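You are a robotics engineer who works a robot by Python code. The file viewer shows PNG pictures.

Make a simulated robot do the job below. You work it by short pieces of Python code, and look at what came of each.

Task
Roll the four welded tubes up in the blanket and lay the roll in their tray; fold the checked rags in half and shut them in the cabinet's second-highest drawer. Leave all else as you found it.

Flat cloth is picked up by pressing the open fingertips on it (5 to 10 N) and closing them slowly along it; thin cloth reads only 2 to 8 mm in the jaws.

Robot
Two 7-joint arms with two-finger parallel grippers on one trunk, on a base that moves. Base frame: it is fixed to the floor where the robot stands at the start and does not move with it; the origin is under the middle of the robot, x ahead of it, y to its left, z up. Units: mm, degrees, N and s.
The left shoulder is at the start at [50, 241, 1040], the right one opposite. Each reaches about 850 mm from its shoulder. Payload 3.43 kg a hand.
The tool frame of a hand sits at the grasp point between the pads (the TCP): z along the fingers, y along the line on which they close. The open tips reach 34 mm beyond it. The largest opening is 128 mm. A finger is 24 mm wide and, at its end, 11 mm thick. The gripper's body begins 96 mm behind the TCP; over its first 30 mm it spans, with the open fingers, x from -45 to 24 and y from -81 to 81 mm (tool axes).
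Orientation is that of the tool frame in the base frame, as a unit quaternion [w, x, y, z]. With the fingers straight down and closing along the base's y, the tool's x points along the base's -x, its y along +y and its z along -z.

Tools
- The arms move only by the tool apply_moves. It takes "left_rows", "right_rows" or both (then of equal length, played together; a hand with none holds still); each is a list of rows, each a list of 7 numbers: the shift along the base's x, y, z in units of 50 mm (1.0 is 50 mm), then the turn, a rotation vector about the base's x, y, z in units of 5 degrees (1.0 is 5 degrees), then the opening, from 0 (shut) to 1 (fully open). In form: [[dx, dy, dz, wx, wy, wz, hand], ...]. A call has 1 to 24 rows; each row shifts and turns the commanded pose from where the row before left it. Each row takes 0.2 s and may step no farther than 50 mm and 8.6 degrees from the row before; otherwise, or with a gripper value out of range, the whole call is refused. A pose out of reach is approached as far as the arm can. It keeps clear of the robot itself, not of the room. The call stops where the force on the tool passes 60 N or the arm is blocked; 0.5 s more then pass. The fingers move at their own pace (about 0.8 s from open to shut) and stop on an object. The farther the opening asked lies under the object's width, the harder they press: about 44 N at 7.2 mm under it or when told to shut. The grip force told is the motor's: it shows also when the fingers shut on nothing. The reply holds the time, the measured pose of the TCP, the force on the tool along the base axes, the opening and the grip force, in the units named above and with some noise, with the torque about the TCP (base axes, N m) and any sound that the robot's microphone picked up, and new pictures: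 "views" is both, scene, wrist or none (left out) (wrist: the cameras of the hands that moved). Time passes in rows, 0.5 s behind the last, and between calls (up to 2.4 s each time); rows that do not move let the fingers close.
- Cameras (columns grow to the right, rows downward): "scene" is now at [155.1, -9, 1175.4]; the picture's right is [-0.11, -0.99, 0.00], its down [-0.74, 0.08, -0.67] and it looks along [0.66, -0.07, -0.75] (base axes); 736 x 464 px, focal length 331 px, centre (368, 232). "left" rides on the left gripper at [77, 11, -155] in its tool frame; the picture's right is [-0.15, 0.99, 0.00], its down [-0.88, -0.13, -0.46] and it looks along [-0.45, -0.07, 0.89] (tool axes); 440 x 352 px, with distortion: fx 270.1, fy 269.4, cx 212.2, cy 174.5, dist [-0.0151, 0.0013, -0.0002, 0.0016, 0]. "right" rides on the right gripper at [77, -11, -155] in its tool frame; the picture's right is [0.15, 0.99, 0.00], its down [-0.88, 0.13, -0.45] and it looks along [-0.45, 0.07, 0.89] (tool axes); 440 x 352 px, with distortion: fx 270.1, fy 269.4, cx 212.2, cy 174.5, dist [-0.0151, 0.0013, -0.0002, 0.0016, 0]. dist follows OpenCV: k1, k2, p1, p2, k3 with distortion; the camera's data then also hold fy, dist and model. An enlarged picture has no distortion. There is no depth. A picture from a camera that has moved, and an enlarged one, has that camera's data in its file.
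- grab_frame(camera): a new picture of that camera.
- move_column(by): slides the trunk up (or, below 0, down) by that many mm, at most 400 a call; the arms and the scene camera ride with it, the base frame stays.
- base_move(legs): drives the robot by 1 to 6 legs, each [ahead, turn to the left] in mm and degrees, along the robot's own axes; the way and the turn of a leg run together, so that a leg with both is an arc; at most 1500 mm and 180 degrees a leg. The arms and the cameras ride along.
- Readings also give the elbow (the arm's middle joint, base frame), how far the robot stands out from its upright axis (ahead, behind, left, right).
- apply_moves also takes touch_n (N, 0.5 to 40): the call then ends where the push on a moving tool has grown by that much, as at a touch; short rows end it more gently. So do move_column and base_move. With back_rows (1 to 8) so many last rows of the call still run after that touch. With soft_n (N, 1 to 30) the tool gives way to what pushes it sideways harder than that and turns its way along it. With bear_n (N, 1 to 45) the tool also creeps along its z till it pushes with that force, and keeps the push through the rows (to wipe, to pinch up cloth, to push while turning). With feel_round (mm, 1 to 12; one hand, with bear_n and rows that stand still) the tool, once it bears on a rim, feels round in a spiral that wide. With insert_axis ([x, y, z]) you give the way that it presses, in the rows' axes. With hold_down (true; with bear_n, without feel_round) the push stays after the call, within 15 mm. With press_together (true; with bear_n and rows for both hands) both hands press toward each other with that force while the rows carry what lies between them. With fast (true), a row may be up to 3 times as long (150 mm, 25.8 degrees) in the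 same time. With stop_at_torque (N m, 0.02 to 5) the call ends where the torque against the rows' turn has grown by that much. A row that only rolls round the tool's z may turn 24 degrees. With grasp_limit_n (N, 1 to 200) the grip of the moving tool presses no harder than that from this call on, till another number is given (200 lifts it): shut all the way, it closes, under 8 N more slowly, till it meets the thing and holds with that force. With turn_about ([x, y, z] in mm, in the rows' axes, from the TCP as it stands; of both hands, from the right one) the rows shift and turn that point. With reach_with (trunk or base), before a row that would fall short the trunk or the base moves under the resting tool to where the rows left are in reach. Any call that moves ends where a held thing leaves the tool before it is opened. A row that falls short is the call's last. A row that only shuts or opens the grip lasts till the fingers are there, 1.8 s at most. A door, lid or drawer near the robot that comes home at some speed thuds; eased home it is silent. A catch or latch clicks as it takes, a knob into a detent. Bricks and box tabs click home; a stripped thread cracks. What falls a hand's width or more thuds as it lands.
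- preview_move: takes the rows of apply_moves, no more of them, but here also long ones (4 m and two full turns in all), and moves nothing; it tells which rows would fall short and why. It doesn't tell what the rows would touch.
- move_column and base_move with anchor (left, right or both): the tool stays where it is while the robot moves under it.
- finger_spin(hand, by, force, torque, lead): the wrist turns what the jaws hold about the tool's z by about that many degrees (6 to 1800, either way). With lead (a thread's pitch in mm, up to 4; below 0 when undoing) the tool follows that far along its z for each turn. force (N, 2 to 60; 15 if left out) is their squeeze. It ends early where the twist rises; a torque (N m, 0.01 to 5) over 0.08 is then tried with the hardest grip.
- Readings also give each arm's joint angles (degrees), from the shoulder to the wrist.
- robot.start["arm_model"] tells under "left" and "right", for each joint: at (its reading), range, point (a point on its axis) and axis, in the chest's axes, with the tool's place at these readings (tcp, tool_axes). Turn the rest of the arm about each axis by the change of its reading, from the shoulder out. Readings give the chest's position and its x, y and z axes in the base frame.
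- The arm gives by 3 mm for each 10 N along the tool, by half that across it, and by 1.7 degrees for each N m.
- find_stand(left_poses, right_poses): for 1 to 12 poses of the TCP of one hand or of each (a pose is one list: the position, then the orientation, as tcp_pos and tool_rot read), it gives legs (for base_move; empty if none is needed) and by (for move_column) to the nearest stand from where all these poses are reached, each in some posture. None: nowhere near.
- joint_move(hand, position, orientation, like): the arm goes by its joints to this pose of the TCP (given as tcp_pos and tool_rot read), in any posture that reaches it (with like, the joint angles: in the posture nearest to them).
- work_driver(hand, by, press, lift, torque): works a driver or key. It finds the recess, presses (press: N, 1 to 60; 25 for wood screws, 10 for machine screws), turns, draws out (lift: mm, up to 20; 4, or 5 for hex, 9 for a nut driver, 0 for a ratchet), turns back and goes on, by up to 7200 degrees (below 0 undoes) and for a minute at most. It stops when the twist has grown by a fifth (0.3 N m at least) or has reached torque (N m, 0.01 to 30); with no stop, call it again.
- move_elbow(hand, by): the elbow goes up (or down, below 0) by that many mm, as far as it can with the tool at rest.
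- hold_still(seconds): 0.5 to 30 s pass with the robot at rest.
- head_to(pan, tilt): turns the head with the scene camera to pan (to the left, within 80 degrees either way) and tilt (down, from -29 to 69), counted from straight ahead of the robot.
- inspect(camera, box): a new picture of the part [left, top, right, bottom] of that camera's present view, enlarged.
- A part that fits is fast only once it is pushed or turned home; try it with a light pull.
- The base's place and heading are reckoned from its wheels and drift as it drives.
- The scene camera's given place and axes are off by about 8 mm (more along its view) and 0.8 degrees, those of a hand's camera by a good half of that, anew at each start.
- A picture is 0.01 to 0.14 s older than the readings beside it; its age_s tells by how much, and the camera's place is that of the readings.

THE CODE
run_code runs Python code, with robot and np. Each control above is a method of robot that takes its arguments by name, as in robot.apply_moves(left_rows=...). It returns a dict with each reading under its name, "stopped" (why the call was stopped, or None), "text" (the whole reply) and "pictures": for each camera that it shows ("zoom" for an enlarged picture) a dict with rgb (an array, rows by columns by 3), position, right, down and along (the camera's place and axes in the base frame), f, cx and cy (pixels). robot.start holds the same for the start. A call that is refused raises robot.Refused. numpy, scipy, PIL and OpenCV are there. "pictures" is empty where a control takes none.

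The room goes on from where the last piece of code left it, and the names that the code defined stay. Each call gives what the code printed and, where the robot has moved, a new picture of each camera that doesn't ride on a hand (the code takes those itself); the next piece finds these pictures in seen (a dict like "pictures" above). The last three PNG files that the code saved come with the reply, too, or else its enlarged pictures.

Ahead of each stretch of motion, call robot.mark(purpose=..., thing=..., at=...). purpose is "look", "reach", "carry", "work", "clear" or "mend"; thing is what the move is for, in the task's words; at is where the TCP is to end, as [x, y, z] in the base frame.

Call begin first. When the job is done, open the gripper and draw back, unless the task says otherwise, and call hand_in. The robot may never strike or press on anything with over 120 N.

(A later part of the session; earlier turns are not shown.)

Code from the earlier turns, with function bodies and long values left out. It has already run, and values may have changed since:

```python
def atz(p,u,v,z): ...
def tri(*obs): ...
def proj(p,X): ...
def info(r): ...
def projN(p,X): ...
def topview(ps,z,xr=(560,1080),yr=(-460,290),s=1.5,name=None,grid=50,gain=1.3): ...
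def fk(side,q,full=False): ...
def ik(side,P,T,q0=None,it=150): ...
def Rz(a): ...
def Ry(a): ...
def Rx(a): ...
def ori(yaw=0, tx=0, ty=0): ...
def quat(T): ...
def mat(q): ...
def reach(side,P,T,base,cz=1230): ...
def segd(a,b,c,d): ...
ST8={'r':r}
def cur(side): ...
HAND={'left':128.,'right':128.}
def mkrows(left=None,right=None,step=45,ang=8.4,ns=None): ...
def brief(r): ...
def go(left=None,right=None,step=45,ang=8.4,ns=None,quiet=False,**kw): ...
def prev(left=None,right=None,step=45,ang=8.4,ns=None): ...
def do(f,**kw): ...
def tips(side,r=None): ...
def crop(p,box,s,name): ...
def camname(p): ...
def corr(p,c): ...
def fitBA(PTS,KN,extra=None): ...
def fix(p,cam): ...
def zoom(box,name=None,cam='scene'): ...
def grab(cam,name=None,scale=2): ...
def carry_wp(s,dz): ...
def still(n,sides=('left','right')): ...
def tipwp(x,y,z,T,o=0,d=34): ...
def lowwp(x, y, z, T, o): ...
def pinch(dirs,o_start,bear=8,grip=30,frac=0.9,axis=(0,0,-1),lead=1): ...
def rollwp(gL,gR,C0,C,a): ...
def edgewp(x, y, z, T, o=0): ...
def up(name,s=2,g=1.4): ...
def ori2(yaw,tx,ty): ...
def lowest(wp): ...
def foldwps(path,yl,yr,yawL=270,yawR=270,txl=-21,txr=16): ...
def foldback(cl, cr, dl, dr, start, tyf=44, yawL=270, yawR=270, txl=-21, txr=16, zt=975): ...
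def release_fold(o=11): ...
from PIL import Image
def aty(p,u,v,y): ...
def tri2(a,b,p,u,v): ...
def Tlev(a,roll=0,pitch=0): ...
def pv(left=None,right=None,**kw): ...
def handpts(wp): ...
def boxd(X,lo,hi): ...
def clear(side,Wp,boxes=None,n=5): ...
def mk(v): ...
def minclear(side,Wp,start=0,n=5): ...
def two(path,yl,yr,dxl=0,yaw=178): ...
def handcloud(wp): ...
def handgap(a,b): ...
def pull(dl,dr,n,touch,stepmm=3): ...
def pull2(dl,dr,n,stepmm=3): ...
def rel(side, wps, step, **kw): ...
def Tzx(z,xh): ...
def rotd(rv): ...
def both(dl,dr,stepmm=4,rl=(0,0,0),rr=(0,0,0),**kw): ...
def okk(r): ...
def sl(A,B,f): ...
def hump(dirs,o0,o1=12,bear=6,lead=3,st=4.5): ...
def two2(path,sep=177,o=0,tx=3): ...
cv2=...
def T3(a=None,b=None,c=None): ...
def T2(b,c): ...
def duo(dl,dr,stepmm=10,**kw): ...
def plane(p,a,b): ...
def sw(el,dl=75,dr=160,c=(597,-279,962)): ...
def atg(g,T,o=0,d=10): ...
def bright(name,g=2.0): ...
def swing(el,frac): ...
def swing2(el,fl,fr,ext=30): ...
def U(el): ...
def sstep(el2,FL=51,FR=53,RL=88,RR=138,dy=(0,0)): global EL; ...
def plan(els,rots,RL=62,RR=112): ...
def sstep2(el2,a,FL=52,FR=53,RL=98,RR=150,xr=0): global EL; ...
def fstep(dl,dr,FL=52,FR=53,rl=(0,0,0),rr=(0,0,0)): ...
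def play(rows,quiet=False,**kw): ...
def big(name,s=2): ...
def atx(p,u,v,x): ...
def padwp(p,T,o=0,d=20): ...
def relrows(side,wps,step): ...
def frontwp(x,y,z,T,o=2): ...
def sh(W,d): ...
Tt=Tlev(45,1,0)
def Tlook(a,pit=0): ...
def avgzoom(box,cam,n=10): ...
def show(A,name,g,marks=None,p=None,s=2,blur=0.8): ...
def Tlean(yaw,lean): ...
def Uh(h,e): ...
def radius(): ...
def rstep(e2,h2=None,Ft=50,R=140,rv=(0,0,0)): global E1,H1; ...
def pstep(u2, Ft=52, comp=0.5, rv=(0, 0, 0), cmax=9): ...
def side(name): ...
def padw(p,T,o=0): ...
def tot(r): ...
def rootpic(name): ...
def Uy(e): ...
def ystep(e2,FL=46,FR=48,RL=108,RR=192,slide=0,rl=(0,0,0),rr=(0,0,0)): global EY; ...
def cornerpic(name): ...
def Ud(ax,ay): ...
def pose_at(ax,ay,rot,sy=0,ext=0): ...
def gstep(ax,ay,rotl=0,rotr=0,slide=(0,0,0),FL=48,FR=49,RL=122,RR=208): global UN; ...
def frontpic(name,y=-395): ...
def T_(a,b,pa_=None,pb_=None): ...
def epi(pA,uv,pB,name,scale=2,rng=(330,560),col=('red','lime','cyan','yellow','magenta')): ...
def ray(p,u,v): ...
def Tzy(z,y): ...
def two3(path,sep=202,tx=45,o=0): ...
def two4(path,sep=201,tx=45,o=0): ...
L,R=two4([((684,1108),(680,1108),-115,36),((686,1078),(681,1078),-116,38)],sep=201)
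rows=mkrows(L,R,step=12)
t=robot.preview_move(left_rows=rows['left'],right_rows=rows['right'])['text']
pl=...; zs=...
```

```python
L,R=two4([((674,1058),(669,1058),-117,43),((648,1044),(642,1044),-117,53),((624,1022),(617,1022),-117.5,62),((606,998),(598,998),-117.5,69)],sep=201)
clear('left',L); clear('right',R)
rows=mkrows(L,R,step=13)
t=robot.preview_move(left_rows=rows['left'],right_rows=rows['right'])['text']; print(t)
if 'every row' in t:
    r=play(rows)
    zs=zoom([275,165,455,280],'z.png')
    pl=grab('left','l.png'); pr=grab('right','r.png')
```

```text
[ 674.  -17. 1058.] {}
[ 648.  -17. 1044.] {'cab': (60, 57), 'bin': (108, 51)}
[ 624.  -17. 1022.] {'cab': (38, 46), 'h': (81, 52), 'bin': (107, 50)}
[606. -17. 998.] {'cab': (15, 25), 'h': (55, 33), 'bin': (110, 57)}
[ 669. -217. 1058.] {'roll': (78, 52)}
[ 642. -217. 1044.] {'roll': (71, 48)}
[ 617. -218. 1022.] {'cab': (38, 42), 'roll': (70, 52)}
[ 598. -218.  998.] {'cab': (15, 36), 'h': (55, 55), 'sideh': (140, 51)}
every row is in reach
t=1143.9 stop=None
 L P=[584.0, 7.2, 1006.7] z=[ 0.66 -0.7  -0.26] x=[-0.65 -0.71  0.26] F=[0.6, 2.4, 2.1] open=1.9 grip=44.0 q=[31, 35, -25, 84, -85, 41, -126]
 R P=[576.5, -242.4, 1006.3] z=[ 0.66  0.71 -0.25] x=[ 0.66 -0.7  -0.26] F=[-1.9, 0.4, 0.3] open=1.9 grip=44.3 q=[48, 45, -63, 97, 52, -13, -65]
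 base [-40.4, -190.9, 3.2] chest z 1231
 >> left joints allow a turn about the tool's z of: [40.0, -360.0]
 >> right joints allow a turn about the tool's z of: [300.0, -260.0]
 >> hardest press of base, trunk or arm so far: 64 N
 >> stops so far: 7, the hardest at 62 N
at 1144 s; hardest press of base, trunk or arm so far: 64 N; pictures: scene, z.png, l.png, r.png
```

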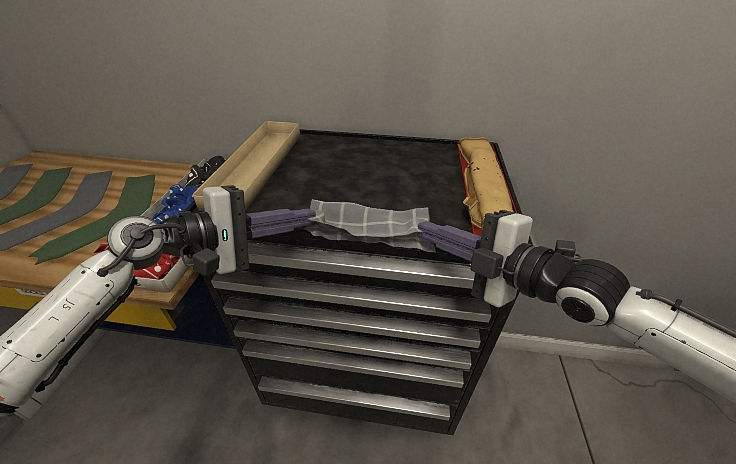

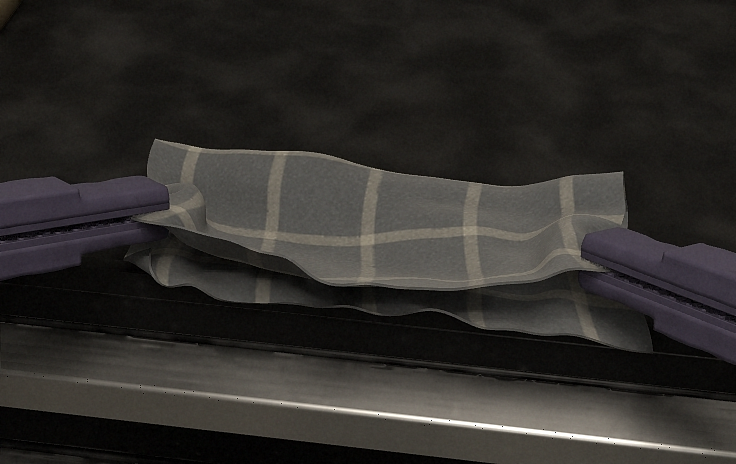

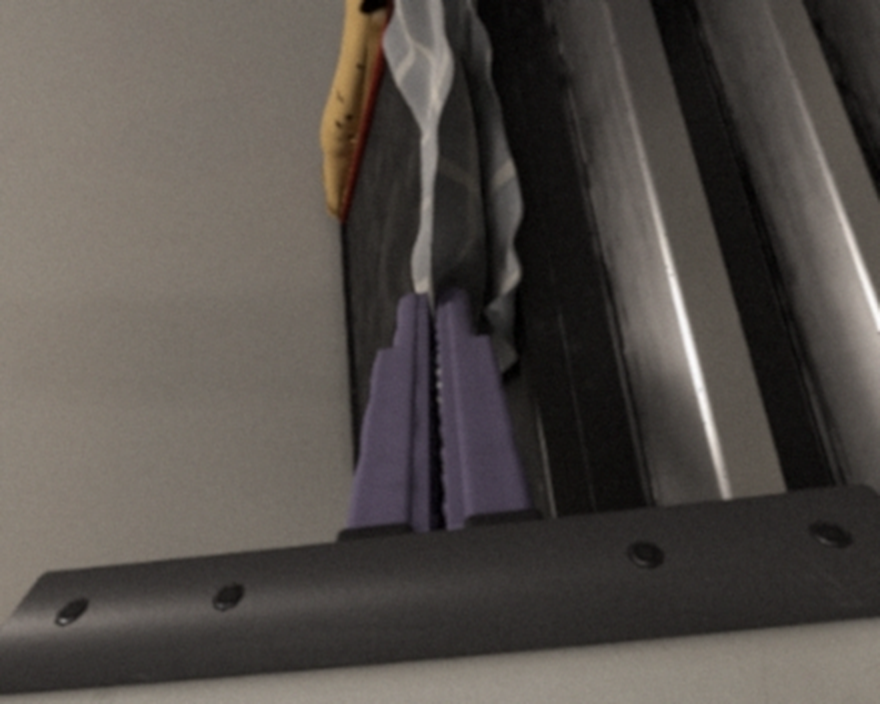

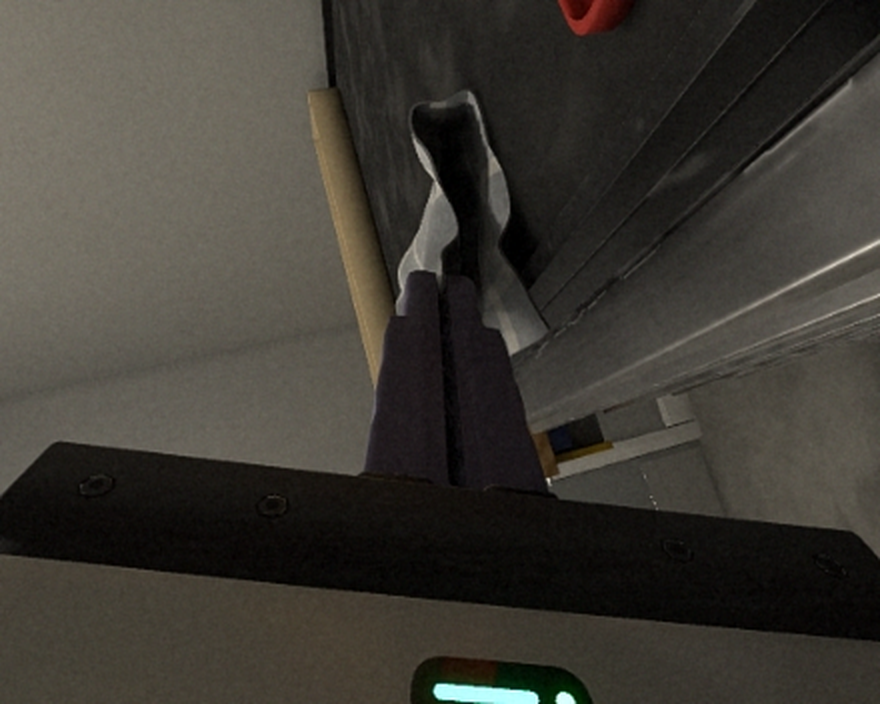

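```python
print('low right corner',tri((zs,652,351),(pr,549/2,331/2)))
print('low l1',tri((zs,161,284),(pl,519/2,276/2)),'l2',tri((zs,262,302),(pl,516/2,169/2)))
for u,v in [(125,256),(161,284),(220,299),(262,302),(369,312),(476,326),(590,338),(652,351)]: print('low',atz(zs,u,v,972).round(0))
for u,v in [(135,217),(190,232),(268,255),(330,284),(367,286),(476,286),(570,268),(600,270)]: print('top',atz(zs,u,v,1000).round(0),atz(zs,u,v,990).round(0))
for u,v in [(156,138),(280,152),(375,168),(474,182),(567,176),(623,171)]: print('fold',atz(zs,u,v,985).round(0))
print(tri((zs,623,172),(pr,412/2,106/2)))
zl=zoom([170,0,330,200],'l.png','left'); zr=zoom([170,30,350,190],'r.png','right')
```

```text
low right corner (array([ 570.382, -245.017,  968.682]), [0.3, 0.3])
low l1 (array([582.108, -23.532, 973.277]), [0.7, 0.7]) l2 (array([582.742, -69.87 , 966.519]), [0.2, 0.2])
low [600.  -2. 972.]
low [582. -23. 972.]
low [576. -52. 972.]
low [576. -71. 972.]
low [ 576. -120.  972.]
low [ 573. -168.  972.]
low [ 572. -218.  972.]
low [ 567. -244.  972.]
top [ 595.  -11. 1000.] [607.  -7. 990.]
top [ 587.  -38. 1000.] [599. -35. 990.]
top [ 576.  -75. 1000.] [588. -73. 990.]
top [ 561. -105. 1000.] [ 572. -103.  990.]
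top [ 562. -121. 1000.] [ 573. -119.  990.]
top [ 568. -167. 1000.] [ 579. -166.  990.]
top [ 585. -206. 1000.] [ 597. -207.  990.]
top [ 585. -219. 1000.] [ 597. -220.  990.]
fold [678.   2. 985.]
fold [674. -62. 985.]
fold [ 667. -111.  985.]
fold [ 662. -160.  985.]
fold [ 673. -205.  985.]
fold [ 681. -232.  985.]
(array([ 677.945, -231.982,  986.734]), [0.4, 0.4])
at 1144 s; hardest press of base, trunk or arm so far: 64 N; pictures: l.png, r.png
```

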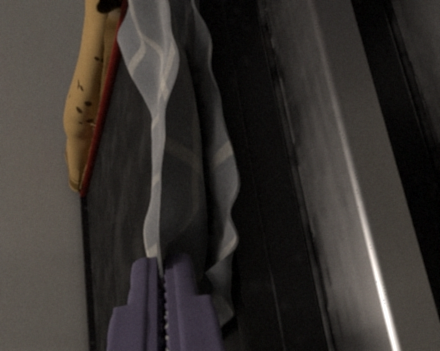

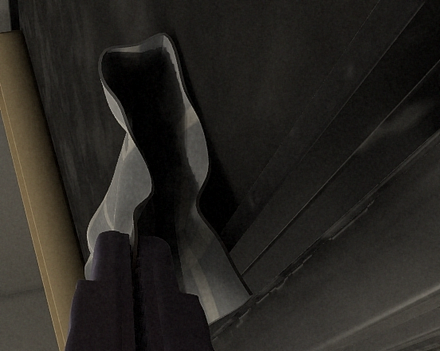

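```python
L,R=two4([((590,991),(583,990),-119,72)],sep=202)
clear('left',L); clear('right',R)
rows=mkrows(L,R,step=7)
t=robot.preview_move(left_rows=rows['left'],right_rows=rows['right'])['text']; print(t)
if 'every row' in t:
    r=play(rows)
    zs=zoom([275,165,455,280],'z.png')
    pl=grab('left'); pr=grab('right')
    zl=zoom([170,0,330,200],'l.png','left'); zr=zoom([170,30,350,190],'r.png','right')
```

```text
[590. -18. 991.] {'cab': (8, 27), 'h': (47, 35)}
[ 583. -220.  990.] {'cab': (7, 40), 'h': (46, 56), 'sideh': (140, 51)}
every row is in reach
t=1145.4 stop=None
 L P=[566.6, 5.1, 998.4] z=[ 0.67 -0.71 -0.22] x=[-0.67 -0.71  0.22] F=[0.9, 3.1, 2.5] open=1.9 grip=43.3 q=[26, 35, -23, 88, -83, 38, -132]
 R P=[559.3, -244.5, 997.6] z=[ 0.67  0.71 -0.22] x=[ 0.67 -0.71 -0.22] F=[-3.5, -0.4, 0.7] open=1.9 grip=44.4 q=[41, 45, -58, 100, 44, -12, -64]
 base [-40.4, -190.9, 3.2] chest z 1231
 >> left joints allow a turn about the tool's z of: [40.0, -360.0]
 >> right joints allow a turn about the tool's z of: [280.0, -260.0]
 >> hardest press of base, trunk or arm so far: 64 N
 >> stops so far: 7, the hardest at 62 N
at 1145 s; hardest press of base, trunk or arm so far: 64 N; pictures: scene, z.png, l.png, r.png
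```

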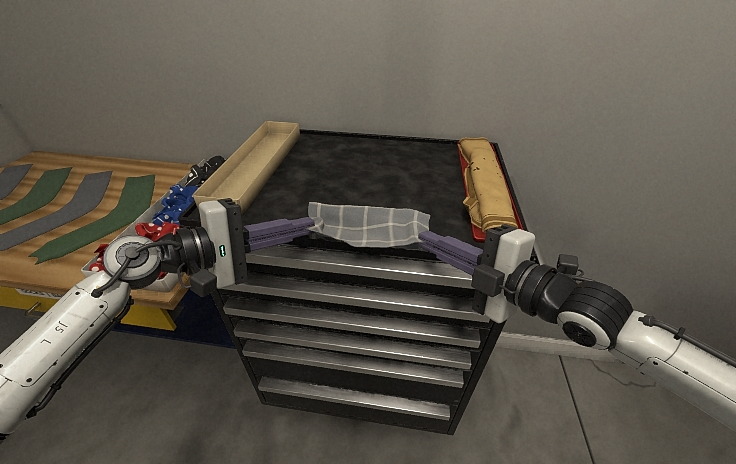

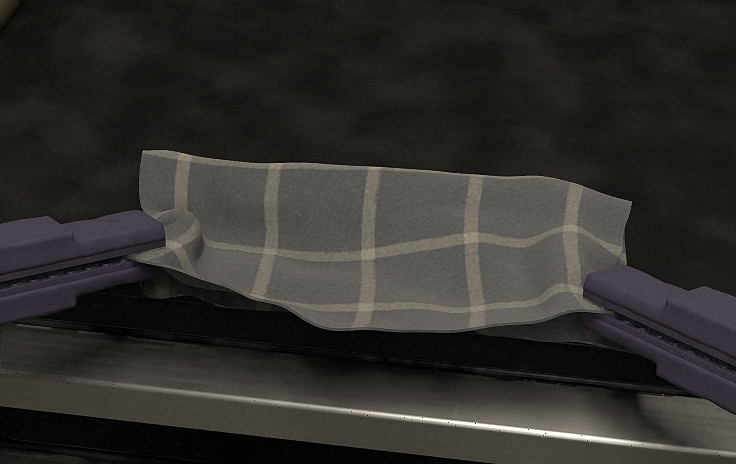

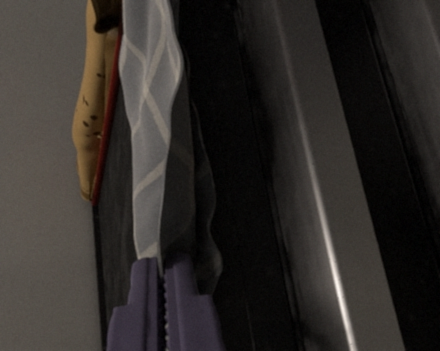

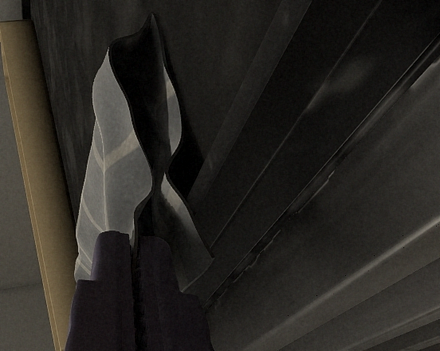

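```python
Pl,Tl,_=cur('left'); Pr,Tr,_=cur('right')
up=np.array([0,0,3.])
TL=Tlev(-10,1,15); TR=Tlev(10,1,15)
L=[(Pl+up+[2,0,0],Tl,14),(Pl+up-42*Tl[:,2],Tl,16)]
R=[(Pr+up+[2,0,0],Tr,14),(Pr+up-42*Tr[:,2],Tr,16)]
rows1=mkrows(L,R,step=[5,11],ns=[3,0])
L2=[tipwp(535,-5,995,sl(Tl,TL,0.5),28),tipwp(530,-32,983,TL,38),tipwp(530,-32,983,TL,38)]
R2=[tipwp(522,-310,925,sl(Tr,Tt,0.6),36),tipwp(527,-340,823,Tt,48),tipwp(571,-296,821,Tt,48)]
clear('left',L+L2); clear('right',R+R2)
rowsA=mkrows(L+L2,R+R2,step=[5,11,35,35,16],ns=[3,0,0,0,0])
print(len(rows1['left']),len(rowsA['left']))
print(robot.preview_move(left_rows=rowsA['left'],right_rows=rowsA['right'])['text'])
print(Tt)
```

```text
[591. -19. 994.] {'cab': (4, 35), 'h': (43, 42)}
[ 561.   11. 1003.] {'cab': (6, 41), 'h': (45, 48)}
[535.  -5. 995.] {'cab': (29, 80), 'h': (43, 75)}
[530. -32. 983.] {'cab': (51, 146), 'h': (36, 128)}
[530. -32. 983.] {'cab': (57, 179), 'h': (36, 158)}
[ 584. -220.  993.] {'cab': (3, 50), 'h': (42, 58), 'sideh': (143, 59)}
[ 554. -250. 1002.] {'cab': (7, 56), 'h': (44, 66)}
[ 522. -310.  925.] {'cab': (32, 90), 'h': (13, 97)}
[ 527. -340.  823.] {'cab': (50, 128), 'h': (16, 118)}
[ 571. -296.  821.] {'cab': (6, 83), 'h': (0, 64)}
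7 19
left hand would fall short: row 15 (row 15: the arm would meet the robot's body; short by 9.0 mm and 4.0 degrees; another posture of the arm reaches the last pose; with reach_with the robot looks for a place from which the rows are in reach)
[[ 0.707 -0.     0.707]
 [-0.707  0.     0.707]
 [-0.    -1.    -0.   ]]
at 1145 s; hardest press of base, trunk or arm so far: 64 N; pictures: scene
```

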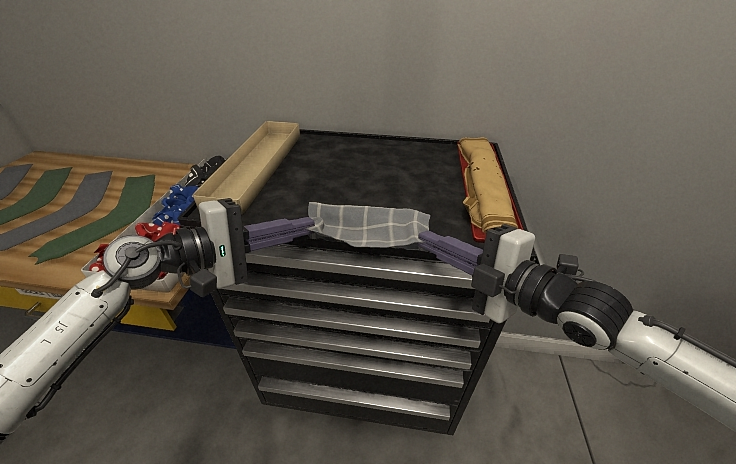

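```python
def pv(L=None,R=None,step=400,ang=60):
    rows=mkrows(L,R,step=step,ang=ang)
    return robot.preview_move(**{s+'_rows':rows[s] for s in rows})['text']
for yaw in (-8,-12,-16,-20):
  for pit in (10,20,30):
    T=Tlev(yaw,1,pit)
    for x in (560,588):
        t=pv([L[1],tipwp(545,-5,995,sl(Tl,T,0.5),28),tipwp(x,-40,972,T,30)],None,step=45,ang=8.4)
        print(yaw,pit,x,t[:110])
```

```text
-8 10 560 left hand would fall short: row 7 (row 7: the arm would meet the robot's body; short by 14.0 mm and 5.0 degree
-8 10 588 left hand would fall short: row 7 (row 7: the arm would meet the robot's body; short by 16.0 mm and 5.0 degree
-8 20 560 left hand would fall short: row 6, 7 (row 6: joint 5 at its end (1 is at the shoulder); short by 4.0 mm and 2.
-8 20 588 left hand would fall short: row 6, 7 (row 6: joint 5 at its end (1 is at the shoulder); short by 4.0 mm and 1.
-8 30 560 left hand would fall short: row 7 (row 7: joint 5 at its end (1 is at the shoulder); short by 17.0 mm and 7.0 
-8 30 588 left hand would fall short: row 7 (row 7: joint 5 at its end (1 is at the shoulder); short by 20.0 mm and 6.0 
-12 10 560 left hand would fall short: row 7 (row 7: the arm would meet the robot's body; short by 4.0 mm and 1.0 degrees
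-12 10 588 left hand would fall short: row 7 (row 7: the arm would meet the robot's body; short by 4.0 mm and 1.0 degrees
-12 20 560 left hand would fall short: row 7 (row 7: joint 5 at its end (1 is at the shoulder); short by 13.0 mm and 4.0 
-12 20 588 left hand would fall short: row 7 (row 7: joint 5 at its end (1 is at the shoulder); short by 16.0 mm and 4.0 
-12 30 560 left hand would fall short: row 7 (row 7: joint 5 at its end (1 is at the shoulder); short by 10.0 mm and 3.0 
-12 30 588 left hand would fall short: row 7 (row 7: joint 5 at its end (1 is at the shoulder); short by 8.0 mm and 2.0 d
-16 10 560 every row is in reach
-16 10 588 every row is in reach
-16 20 560 left hand would fall short: row 5 (row 5: joint 5 at its end (1 is at the shoulder); short by 5.0 mm and 1.0 d
-16 20 588 every row is in reach
-16 30 560 every row is in reach
-16 30 588 every row is in reach
-20 10 560 every row is in reach
-20 10 588 every row is in reach
-20 20 560 every row is in reach
-20 20 588 every row is in reach
-20 30 560 every row is in reach
-20 30 588 every row is in reach
at 1145 s; hardest press of base, trunk or arm so far: 64 N; pictures: scene
```

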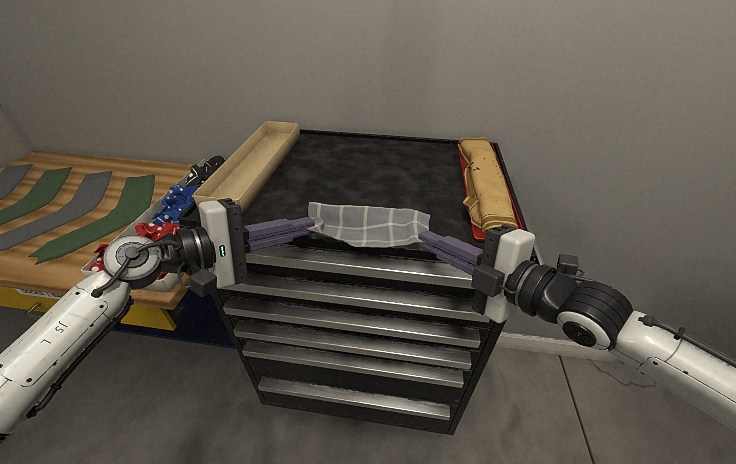

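```python
TLw=Tlev(-28,1,15)
L2=[tipwp(545,-5,997,TLw,30),tipwp(545,-5,997,TLw,30),tipwp(545,-5,997,TLw,30)]
R2=[tipwp(520,-305,935,sl(Tr,Tt,0.6),36),tipwp(527,-340,823,Tt,48),tipwp(571,-296,821,Tt,48)]
clear('left',L+L2[:1]); clear('right',R+R2)
rowsA=mkrows(L+L2,R+R2,step=[5,11,35,35,16],ns=[3,0,0,0,0])
print(robot.preview_move(left_rows=rowsA['left'],right_rows=rowsA['right'])['text'])
print(pv(None,R+R2+[tipwp(221,-289,821,Tt,48)],step=[400,400,400,400,400,50]))
robot.mark(purpose='clear',thing='grey checked rag',at=[float(v) for v in R[1][0]])
r=play({s:rowsA[s][:7] for s in rowsA})
zs=zoom([275,165,455,280],'z.png')
pl=grab('left','l.png'); pr=grab('right','r.png')
```

```text
[591. -19. 994.] {'cab': (4, 35), 'h': (43, 42)}
[ 561.   11. 1003.] {'cab': (6, 41), 'h': (45, 48)}
[545.  -5. 997.] {'cab': (27, 79), 'h': (42, 76)}
[ 584. -220.  993.] {'cab': (3, 50), 'h': (42, 58), 'sideh': (143, 59)}
[ 554. -250. 1002.] {'cab': (7, 56), 'h': (44, 66)}
[ 520. -305.  935.] {'cab': (33, 91), 'h': (15, 98)}
[ 527. -340.  823.] {'cab': (50, 127), 'h': (16, 118)}
[ 571. -296.  821.] {'cab': (6, 83), 'h': (0, 64)}
every row is in reach
every row is in reach
t=1147.4 stop=None
 L P=[538.8, 34.8, 1010.6] z=[ 0.67 -0.71 -0.22] x=[-0.68 -0.7   0.22] F=[-0.7, -0.2, 1.5] open=16.8 grip=0.0 q=[21, 41, -19, 93, -79, 40, -132]
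 R P=[531.4, -273.5, 1009.5] z=[ 0.67  0.71 -0.22] x=[ 0.67 -0.71 -0.22] F=[-0.7, -0.6, -1.1] open=16.8 grip=0.1 q=[37, 52, -55, 108, 44, -12, -62]
 base [-40.4, -190.8, 3.2] chest z 1231
 >> left joints allow a turn about the tool's z of: [40.0, -360.0]
 >> right joints allow a turn about the tool's z of: [280.0, -250.0]
 >> hardest press of base, trunk or arm so far: 64 N
 >> stops so far: 7, the hardest at 62 N
at 1148 s; hardest press of base, trunk or arm so far: 64 N; pictures: scene, z.png, l.png, r.png
```

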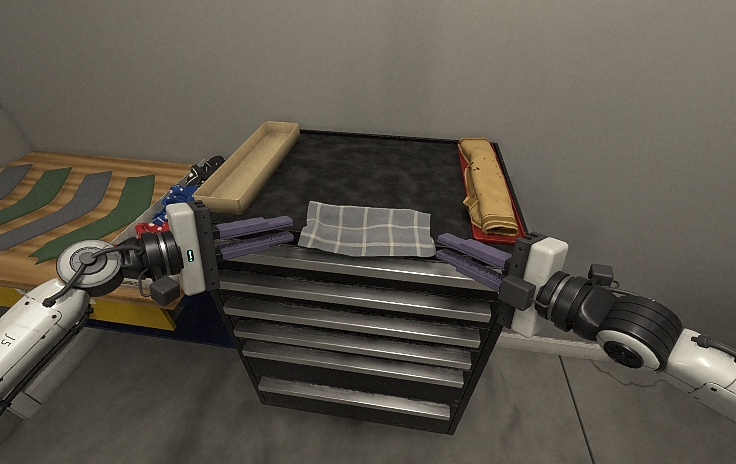

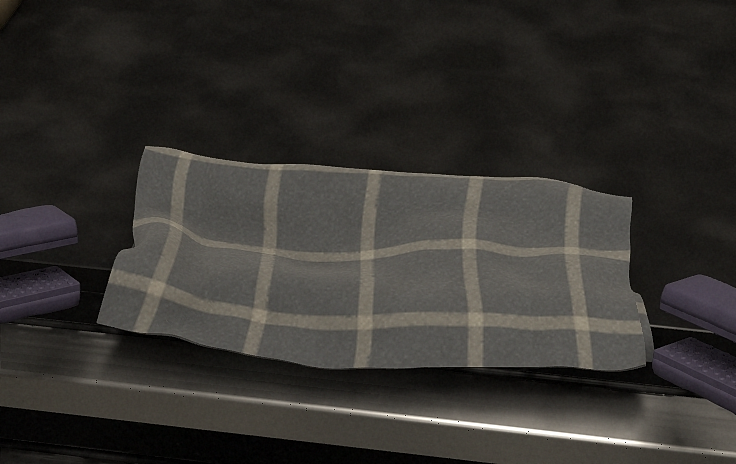

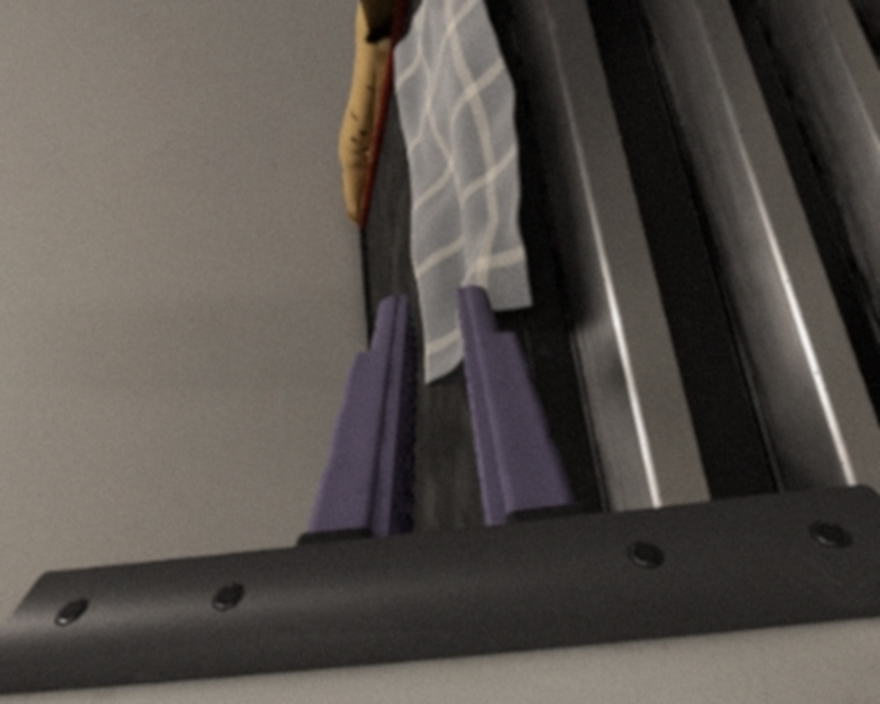

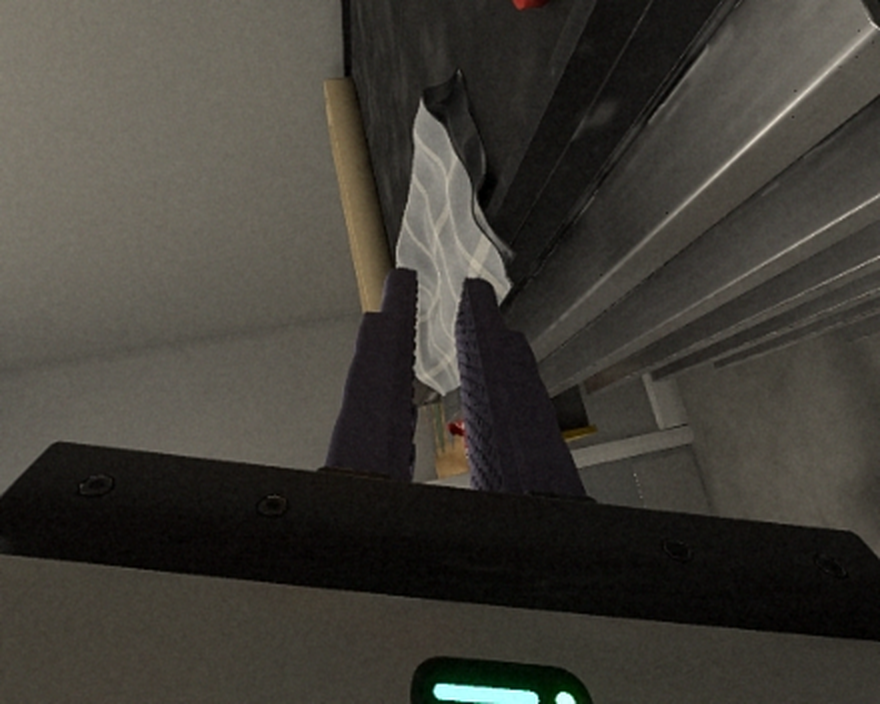

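```python
print('top left corner',tri((zs,98,323),(pl,532/2,306/2)))
print('top l1 end',tri((zs,142,331),(pl,524/2,255/2)),'l2 end',tri((zs,252,352),(pl,517/2,150/2)),'l3',tri((zs,362,368),(pl,503/2,66/2)))
print('fold left',tri((zs,146,147),(pl,426/2,382/2)),'fold right',tri((zs,632,198),(pr,421/2,97/2)))
zr=zoom([200,20,290,170],'r.png','right'); zl=zoom([190,60,300,200],'l.png','left')
zs2=zoom([405,215,450,262],'z.png')
```

```text
top left corner (array([567.191,   3.516, 959.843]), [1.0, 1.0])
top l1 end (array([563.269, -18.198, 961.07 ]), [0.9, 0.9]) l2 end (array([559.964, -69.165, 956.856]), [0.4, 0.4]) l3 (array([ 559.73 , -118.717,  954.527]), [1.2, 1.2])
fold left (array([671.291,   5.632, 983.885]), [0.4, 0.4]) fold right (array([ 661.315, -236.339,  983.397]), [0.1, 0.1])
at 1148 s; hardest press of base, trunk or arm so far: 64 N; pictures: r.png, l.png, z.png
```

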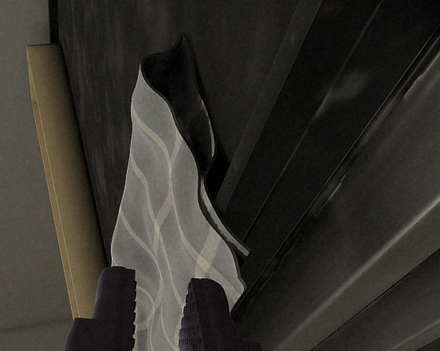

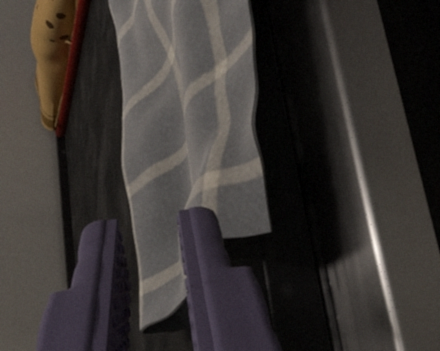

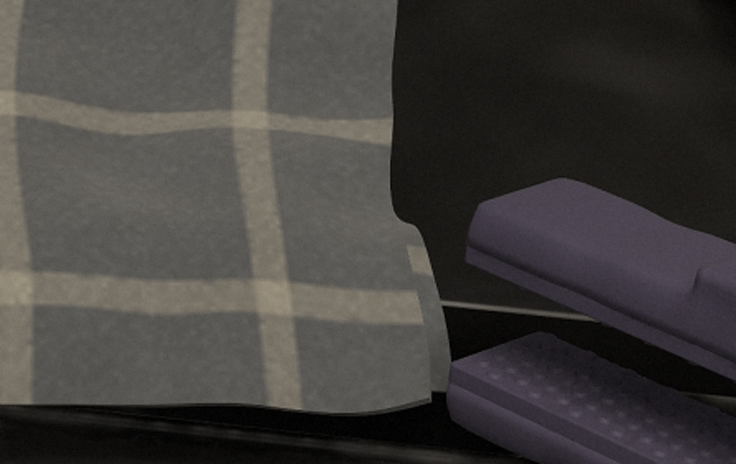

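```python
R2=[tipwp(520,-305,935,sl(Tr,Tt,0.6),36),tipwp(527,-340,823,Tt,48),tipwp(571,-296,821,Tt,48)]
clear('right',R2)
rows=mkrows(None,R2,step=[35,35,16])
t=robot.preview_move(right_rows=rows['right'])['text']; print(t)
if 'every row' in t:
    robot.mark(purpose='reach',thing="cabinet's second-highest drawer",at=[float(v) for v in R2[-1][0]])
    r=play(rows)
    pr=grab('right','r.png')
    a=proj(pr,[575,-240,965]); b=proj(pr,[578,5,965]); print(a,b)
    c=(a+b)/2
    zr=zoom([max(0,c[0]-60),max(0,c[1]-60),c[0]+60,c[1]+60],'zr.png','right')
    zs=zoom([400,230,560,330],'z.png')
```

```text
[ 520. -305.  935.] {'cab': (33, 90), 'h': (15, 98)}
[ 527. -340.  823.] {'cab': (50, 127), 'h': (16, 118)}
[ 571. -296.  821.] {'cab': (6, 83), 'h': (0, 64)}
every row is in reach
t=1150.3 stop=None
 L P=[538.8, 34.6, 1010.8] z=[ 0.67 -0.71 -0.22] x=[-0.68 -0.7   0.21] F=[-1.3, 0.6, 1.7] open=16.8 grip=0.1 q=[21, 41, -19, 93, -79, 40, -132]
 R P=[547.2, -319.8, 820.9] z=[0.7  0.71 0.  ] x=[ 0.71 -0.7   0.  ] F=[-1.5, -2.5, 1.2] open=47.9 grip=0.0 q=[27, 34, -61, 59, 21, 38, -65]
 base [-40.4, -190.9, 3.2] chest z 1231
 >> right joints allow a turn about the tool's z of: [250.0, -140.0]
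 >> hardest press of base, trunk or arm so far: 64 N
 >> stops so far: 7, the hardest at 62 N
[ 59.214 147.431] [119.377 198.269]
at 1150 s; hardest press of base, trunk or arm so far: 64 N; pictures: scene, r.png, zr.png, z.png
```

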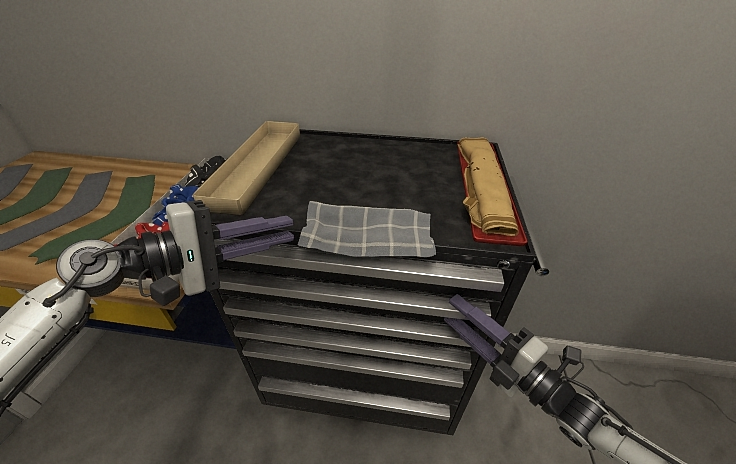

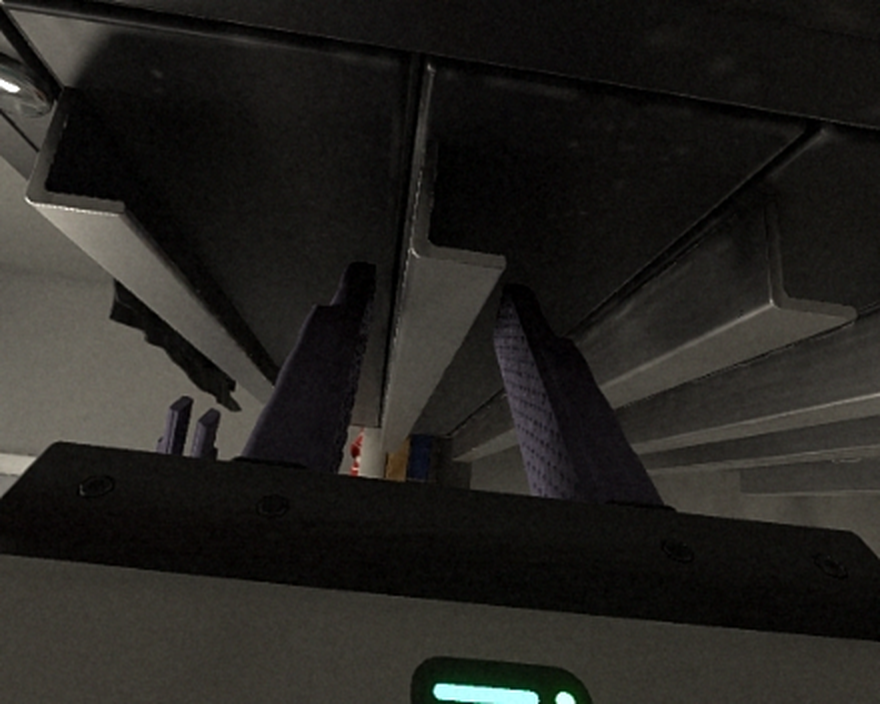

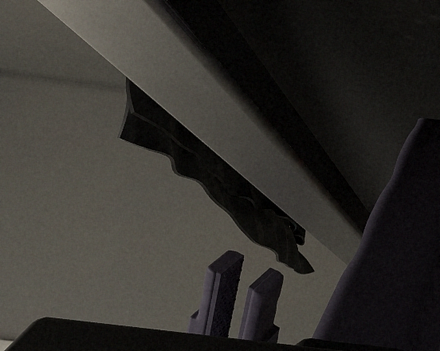

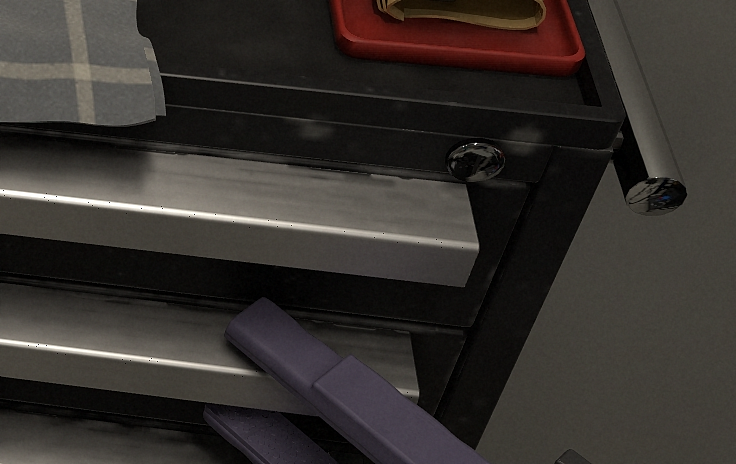

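```python
acc=None
for i in range(6):
    zr=zoom([45,135,135,212],None,'right'); a=np.asarray(zr['rgb']).astype(float); acc=a if acc is None else acc+a
acc/=6
im=np.clip((acc/70)**0.7*255,0,255).astype(np.uint8)
im=cv2.resize(im,None,fx=2.5,fy=2.5,interpolation=cv2.INTER_CUBIC)
for x in (560,570,580):
    for z,c in ((965,(255,0,0)),):
        pts=[proj(zr,[x+0.02*(y+120),y,z])*2.5 for y in (-245,5)]
        cv2.line(im,tuple(int(v) for v in pts[0]),tuple(int(v) for v in pts[1]),c,1)
for y in (-220,-170,-120,-70,-20):
    q=proj(zr,[560+0.02*(y+120),y,965])*2.5; cv2.circle(im,(int(q[0]),int(q[1])),4,(0,255,0),1)
Image.fromarray(im).save('u.png')
```

```text
at 1150 s; hardest press of base, trunk or arm so far: 64 N; pictures: u.png
```

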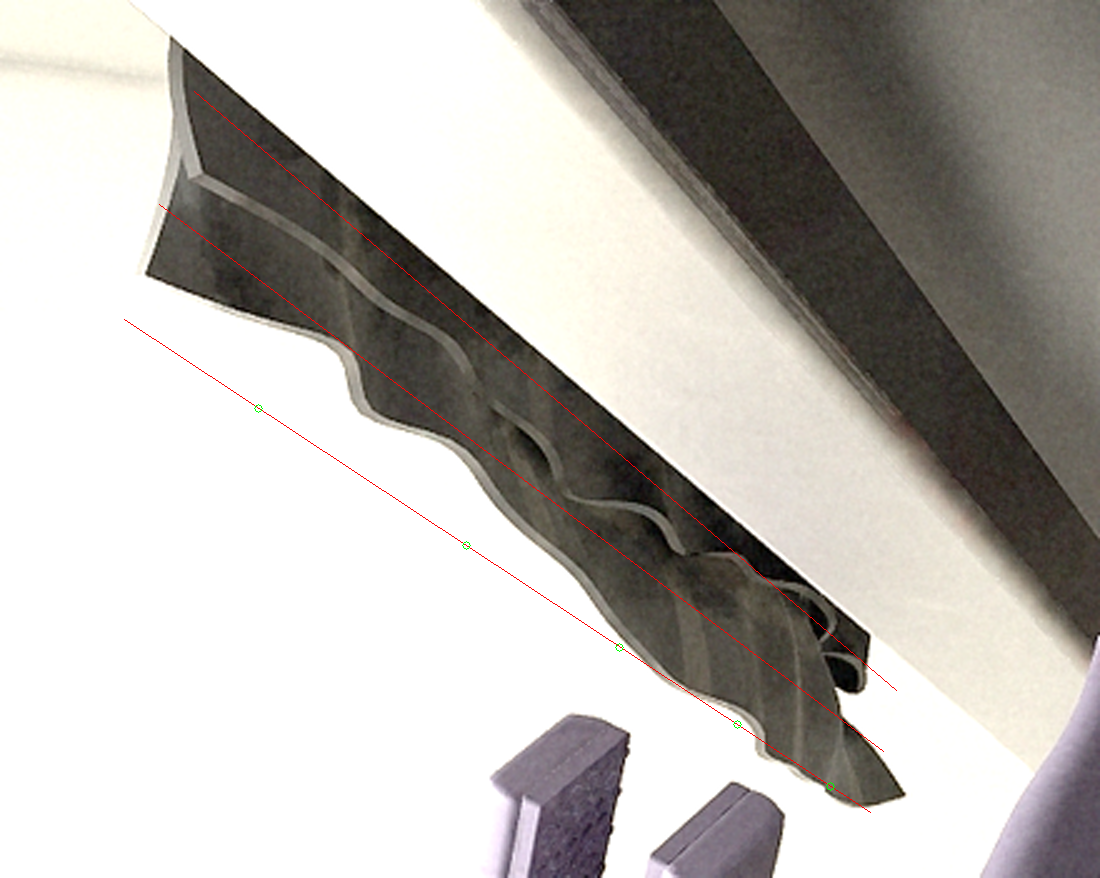

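```python
print(cur('right')[0],HAND)
robot.mark(purpose='work',thing="cabinet's second-highest drawer",at=[197,-313,821])
r=play({'right':[[0,0,0,0,0,0,17/128]]})
d=np.array([-1,0.02,0.])
steps=[4,8,14,20]+[24]*7+[21]
print(sum(steps))
rows=[[*(float(v) for v in d*s/50),0,0,0,17/128] for s in steps]
if r['right_grasp_force']>15:
    r=play({'right':rows})
    p=grab('scene','s.png')
```

```text
[ 547.2 -319.8  820.9] {'left': 16.0, 'right': 48.0}
t=1151.0 stop=None
 L P=[538.6, 34.6, 1010.9] z=[ 0.67 -0.71 -0.22] x=[-0.68 -0.7   0.21] F=[-1.0, 0.7, 1.7] open=16.8 grip=0.0 q=[21, 41, -19, 93, -79, 40, -132]
 R P=[547.3, -319.8, 822.5] z=[0.7  0.71 0.  ] x=[ 0.71 -0.7   0.  ] F=[-2.2, -2.8, 4.2] open=23.6 grip=30.2 q=[27, 34, -61, 60, 21, 38, -65]
 base [-40.4, -190.9, 3.1] chest z 1231
 >> right joints allow a turn about the tool's z of: [250.0, -140.0]
 >> hardest press of base, trunk or arm so far: 64 N
 >> stops so far: 7, the hardest at 62 N
235
t=1153.9 stop=None
 L P=[538.7, 34.7, 1010.6] z=[ 0.67 -0.71 -0.22] x=[-0.68 -0.7   0.22] F=[-1.6, 0.7, 1.9] open=16.8 grip=0.1 q=[21, 41, -19, 93, -79, 40, -132]
 R P=[313.6, -314.0, 822.7] z=[0.71 0.7  0.  ] x=[ 0.7  -0.71  0.  ] F=[-2.6, 0.6, 3.8] open=23.6 grip=43.5 q=[-14, 48, -47, 97, 32, 37, -97]
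 base [-40.5, -190.9, 3.1] chest z 1231
 >> right joints allow a turn about the tool's z of: [290.0, -140.0]
 >> hardest press of base, trunk or arm so far: 64 N
 >> stops so far: 7, the hardest at 62 N
at 1154 s; hardest press of base, trunk or arm so far: 64 N; pictures: scene, s.png
```

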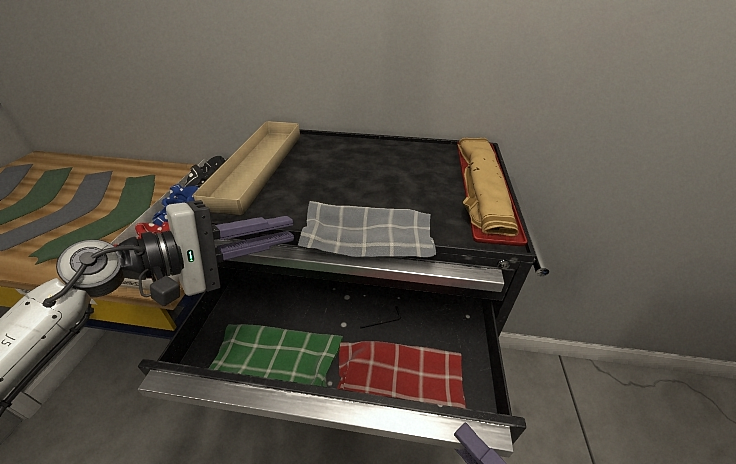

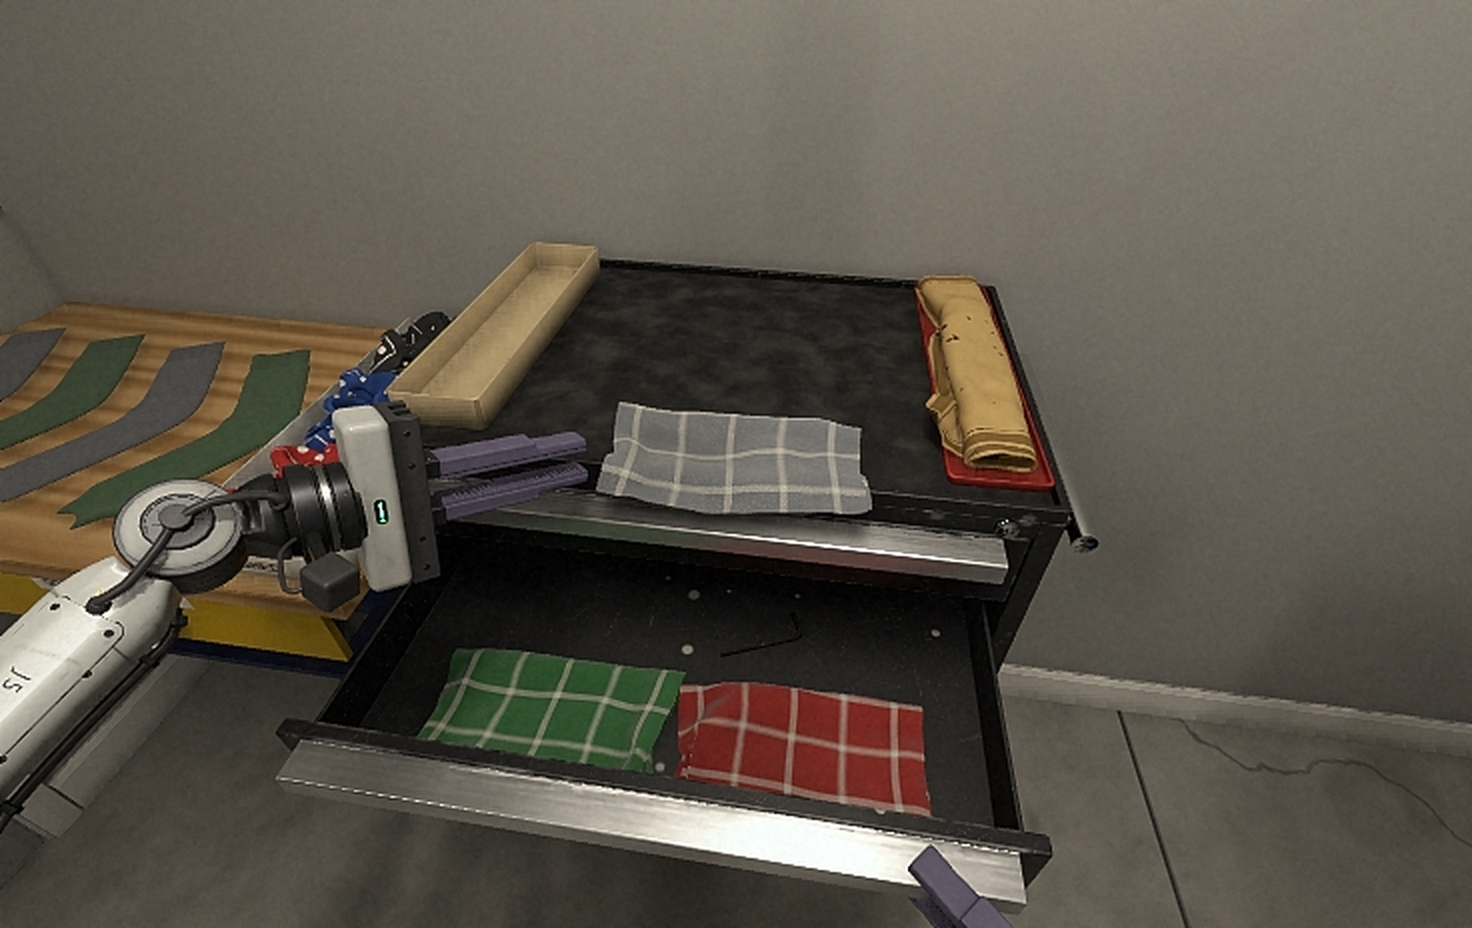

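```python
import types
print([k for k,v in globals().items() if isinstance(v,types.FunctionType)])
am=robot.start['arm_model']
for s in ('left','right'):
    print(s, am[s] if not isinstance(am[s],dict) else {k:v for k,v in am[s].items()})
print(ST8['r']['text'])
```

```text
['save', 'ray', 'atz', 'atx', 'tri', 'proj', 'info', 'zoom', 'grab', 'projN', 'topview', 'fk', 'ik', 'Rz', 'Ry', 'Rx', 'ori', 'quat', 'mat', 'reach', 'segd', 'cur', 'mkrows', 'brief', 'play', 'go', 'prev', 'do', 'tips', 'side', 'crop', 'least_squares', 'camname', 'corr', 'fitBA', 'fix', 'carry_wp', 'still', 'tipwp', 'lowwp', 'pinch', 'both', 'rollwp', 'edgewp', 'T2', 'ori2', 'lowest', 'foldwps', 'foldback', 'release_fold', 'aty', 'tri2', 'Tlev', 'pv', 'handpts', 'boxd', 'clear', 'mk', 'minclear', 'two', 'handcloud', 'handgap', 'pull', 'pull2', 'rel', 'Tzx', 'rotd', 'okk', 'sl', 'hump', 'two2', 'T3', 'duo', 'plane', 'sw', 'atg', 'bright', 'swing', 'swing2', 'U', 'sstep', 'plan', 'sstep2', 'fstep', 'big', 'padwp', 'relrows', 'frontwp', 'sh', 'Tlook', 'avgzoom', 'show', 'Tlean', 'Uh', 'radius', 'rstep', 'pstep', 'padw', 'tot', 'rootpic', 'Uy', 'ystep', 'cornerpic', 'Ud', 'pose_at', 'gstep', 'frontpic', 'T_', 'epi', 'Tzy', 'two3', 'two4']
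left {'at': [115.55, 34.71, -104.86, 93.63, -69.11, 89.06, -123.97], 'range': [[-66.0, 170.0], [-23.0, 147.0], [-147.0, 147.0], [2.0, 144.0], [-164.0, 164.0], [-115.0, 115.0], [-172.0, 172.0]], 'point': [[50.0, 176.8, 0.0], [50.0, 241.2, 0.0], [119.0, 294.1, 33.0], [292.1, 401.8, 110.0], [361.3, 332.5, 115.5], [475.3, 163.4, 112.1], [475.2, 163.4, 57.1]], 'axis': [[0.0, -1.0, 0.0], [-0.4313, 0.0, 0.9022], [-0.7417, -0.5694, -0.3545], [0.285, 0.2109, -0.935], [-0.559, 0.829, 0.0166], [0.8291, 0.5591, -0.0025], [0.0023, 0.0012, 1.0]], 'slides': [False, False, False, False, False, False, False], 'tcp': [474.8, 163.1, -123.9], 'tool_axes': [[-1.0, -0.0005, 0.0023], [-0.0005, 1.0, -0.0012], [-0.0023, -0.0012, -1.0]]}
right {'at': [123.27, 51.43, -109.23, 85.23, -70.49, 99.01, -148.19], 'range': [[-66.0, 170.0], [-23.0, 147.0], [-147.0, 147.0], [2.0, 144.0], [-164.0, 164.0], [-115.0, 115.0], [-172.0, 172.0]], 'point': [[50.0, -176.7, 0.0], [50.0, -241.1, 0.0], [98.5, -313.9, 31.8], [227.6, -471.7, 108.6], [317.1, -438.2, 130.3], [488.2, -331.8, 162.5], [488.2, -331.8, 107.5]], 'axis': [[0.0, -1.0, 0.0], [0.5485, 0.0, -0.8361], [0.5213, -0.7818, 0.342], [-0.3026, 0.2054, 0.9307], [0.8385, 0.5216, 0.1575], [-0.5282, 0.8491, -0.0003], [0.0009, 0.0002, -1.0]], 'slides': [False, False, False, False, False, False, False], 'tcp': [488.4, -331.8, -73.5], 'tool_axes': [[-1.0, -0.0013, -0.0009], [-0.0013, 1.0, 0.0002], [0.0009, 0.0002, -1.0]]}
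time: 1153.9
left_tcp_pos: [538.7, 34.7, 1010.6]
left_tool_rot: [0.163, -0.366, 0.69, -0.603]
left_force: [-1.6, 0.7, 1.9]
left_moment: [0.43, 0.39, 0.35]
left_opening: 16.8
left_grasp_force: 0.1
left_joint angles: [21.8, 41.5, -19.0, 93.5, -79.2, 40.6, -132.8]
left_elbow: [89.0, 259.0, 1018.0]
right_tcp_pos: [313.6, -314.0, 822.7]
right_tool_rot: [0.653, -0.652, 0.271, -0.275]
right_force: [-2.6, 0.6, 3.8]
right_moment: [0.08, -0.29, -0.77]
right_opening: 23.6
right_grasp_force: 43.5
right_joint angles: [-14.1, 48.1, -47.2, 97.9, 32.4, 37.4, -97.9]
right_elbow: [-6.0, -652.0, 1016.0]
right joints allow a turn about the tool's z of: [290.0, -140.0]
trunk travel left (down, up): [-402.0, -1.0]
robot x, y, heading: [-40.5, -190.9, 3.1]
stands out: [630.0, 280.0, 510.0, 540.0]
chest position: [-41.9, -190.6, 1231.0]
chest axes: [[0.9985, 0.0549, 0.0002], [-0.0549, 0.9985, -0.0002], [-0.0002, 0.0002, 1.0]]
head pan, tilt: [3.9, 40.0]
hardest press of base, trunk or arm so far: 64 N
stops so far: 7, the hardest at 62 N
at 1154 s; hardest press of base, trunk or arm so far: 64 N; pictures: none, as the robot has not moved
```

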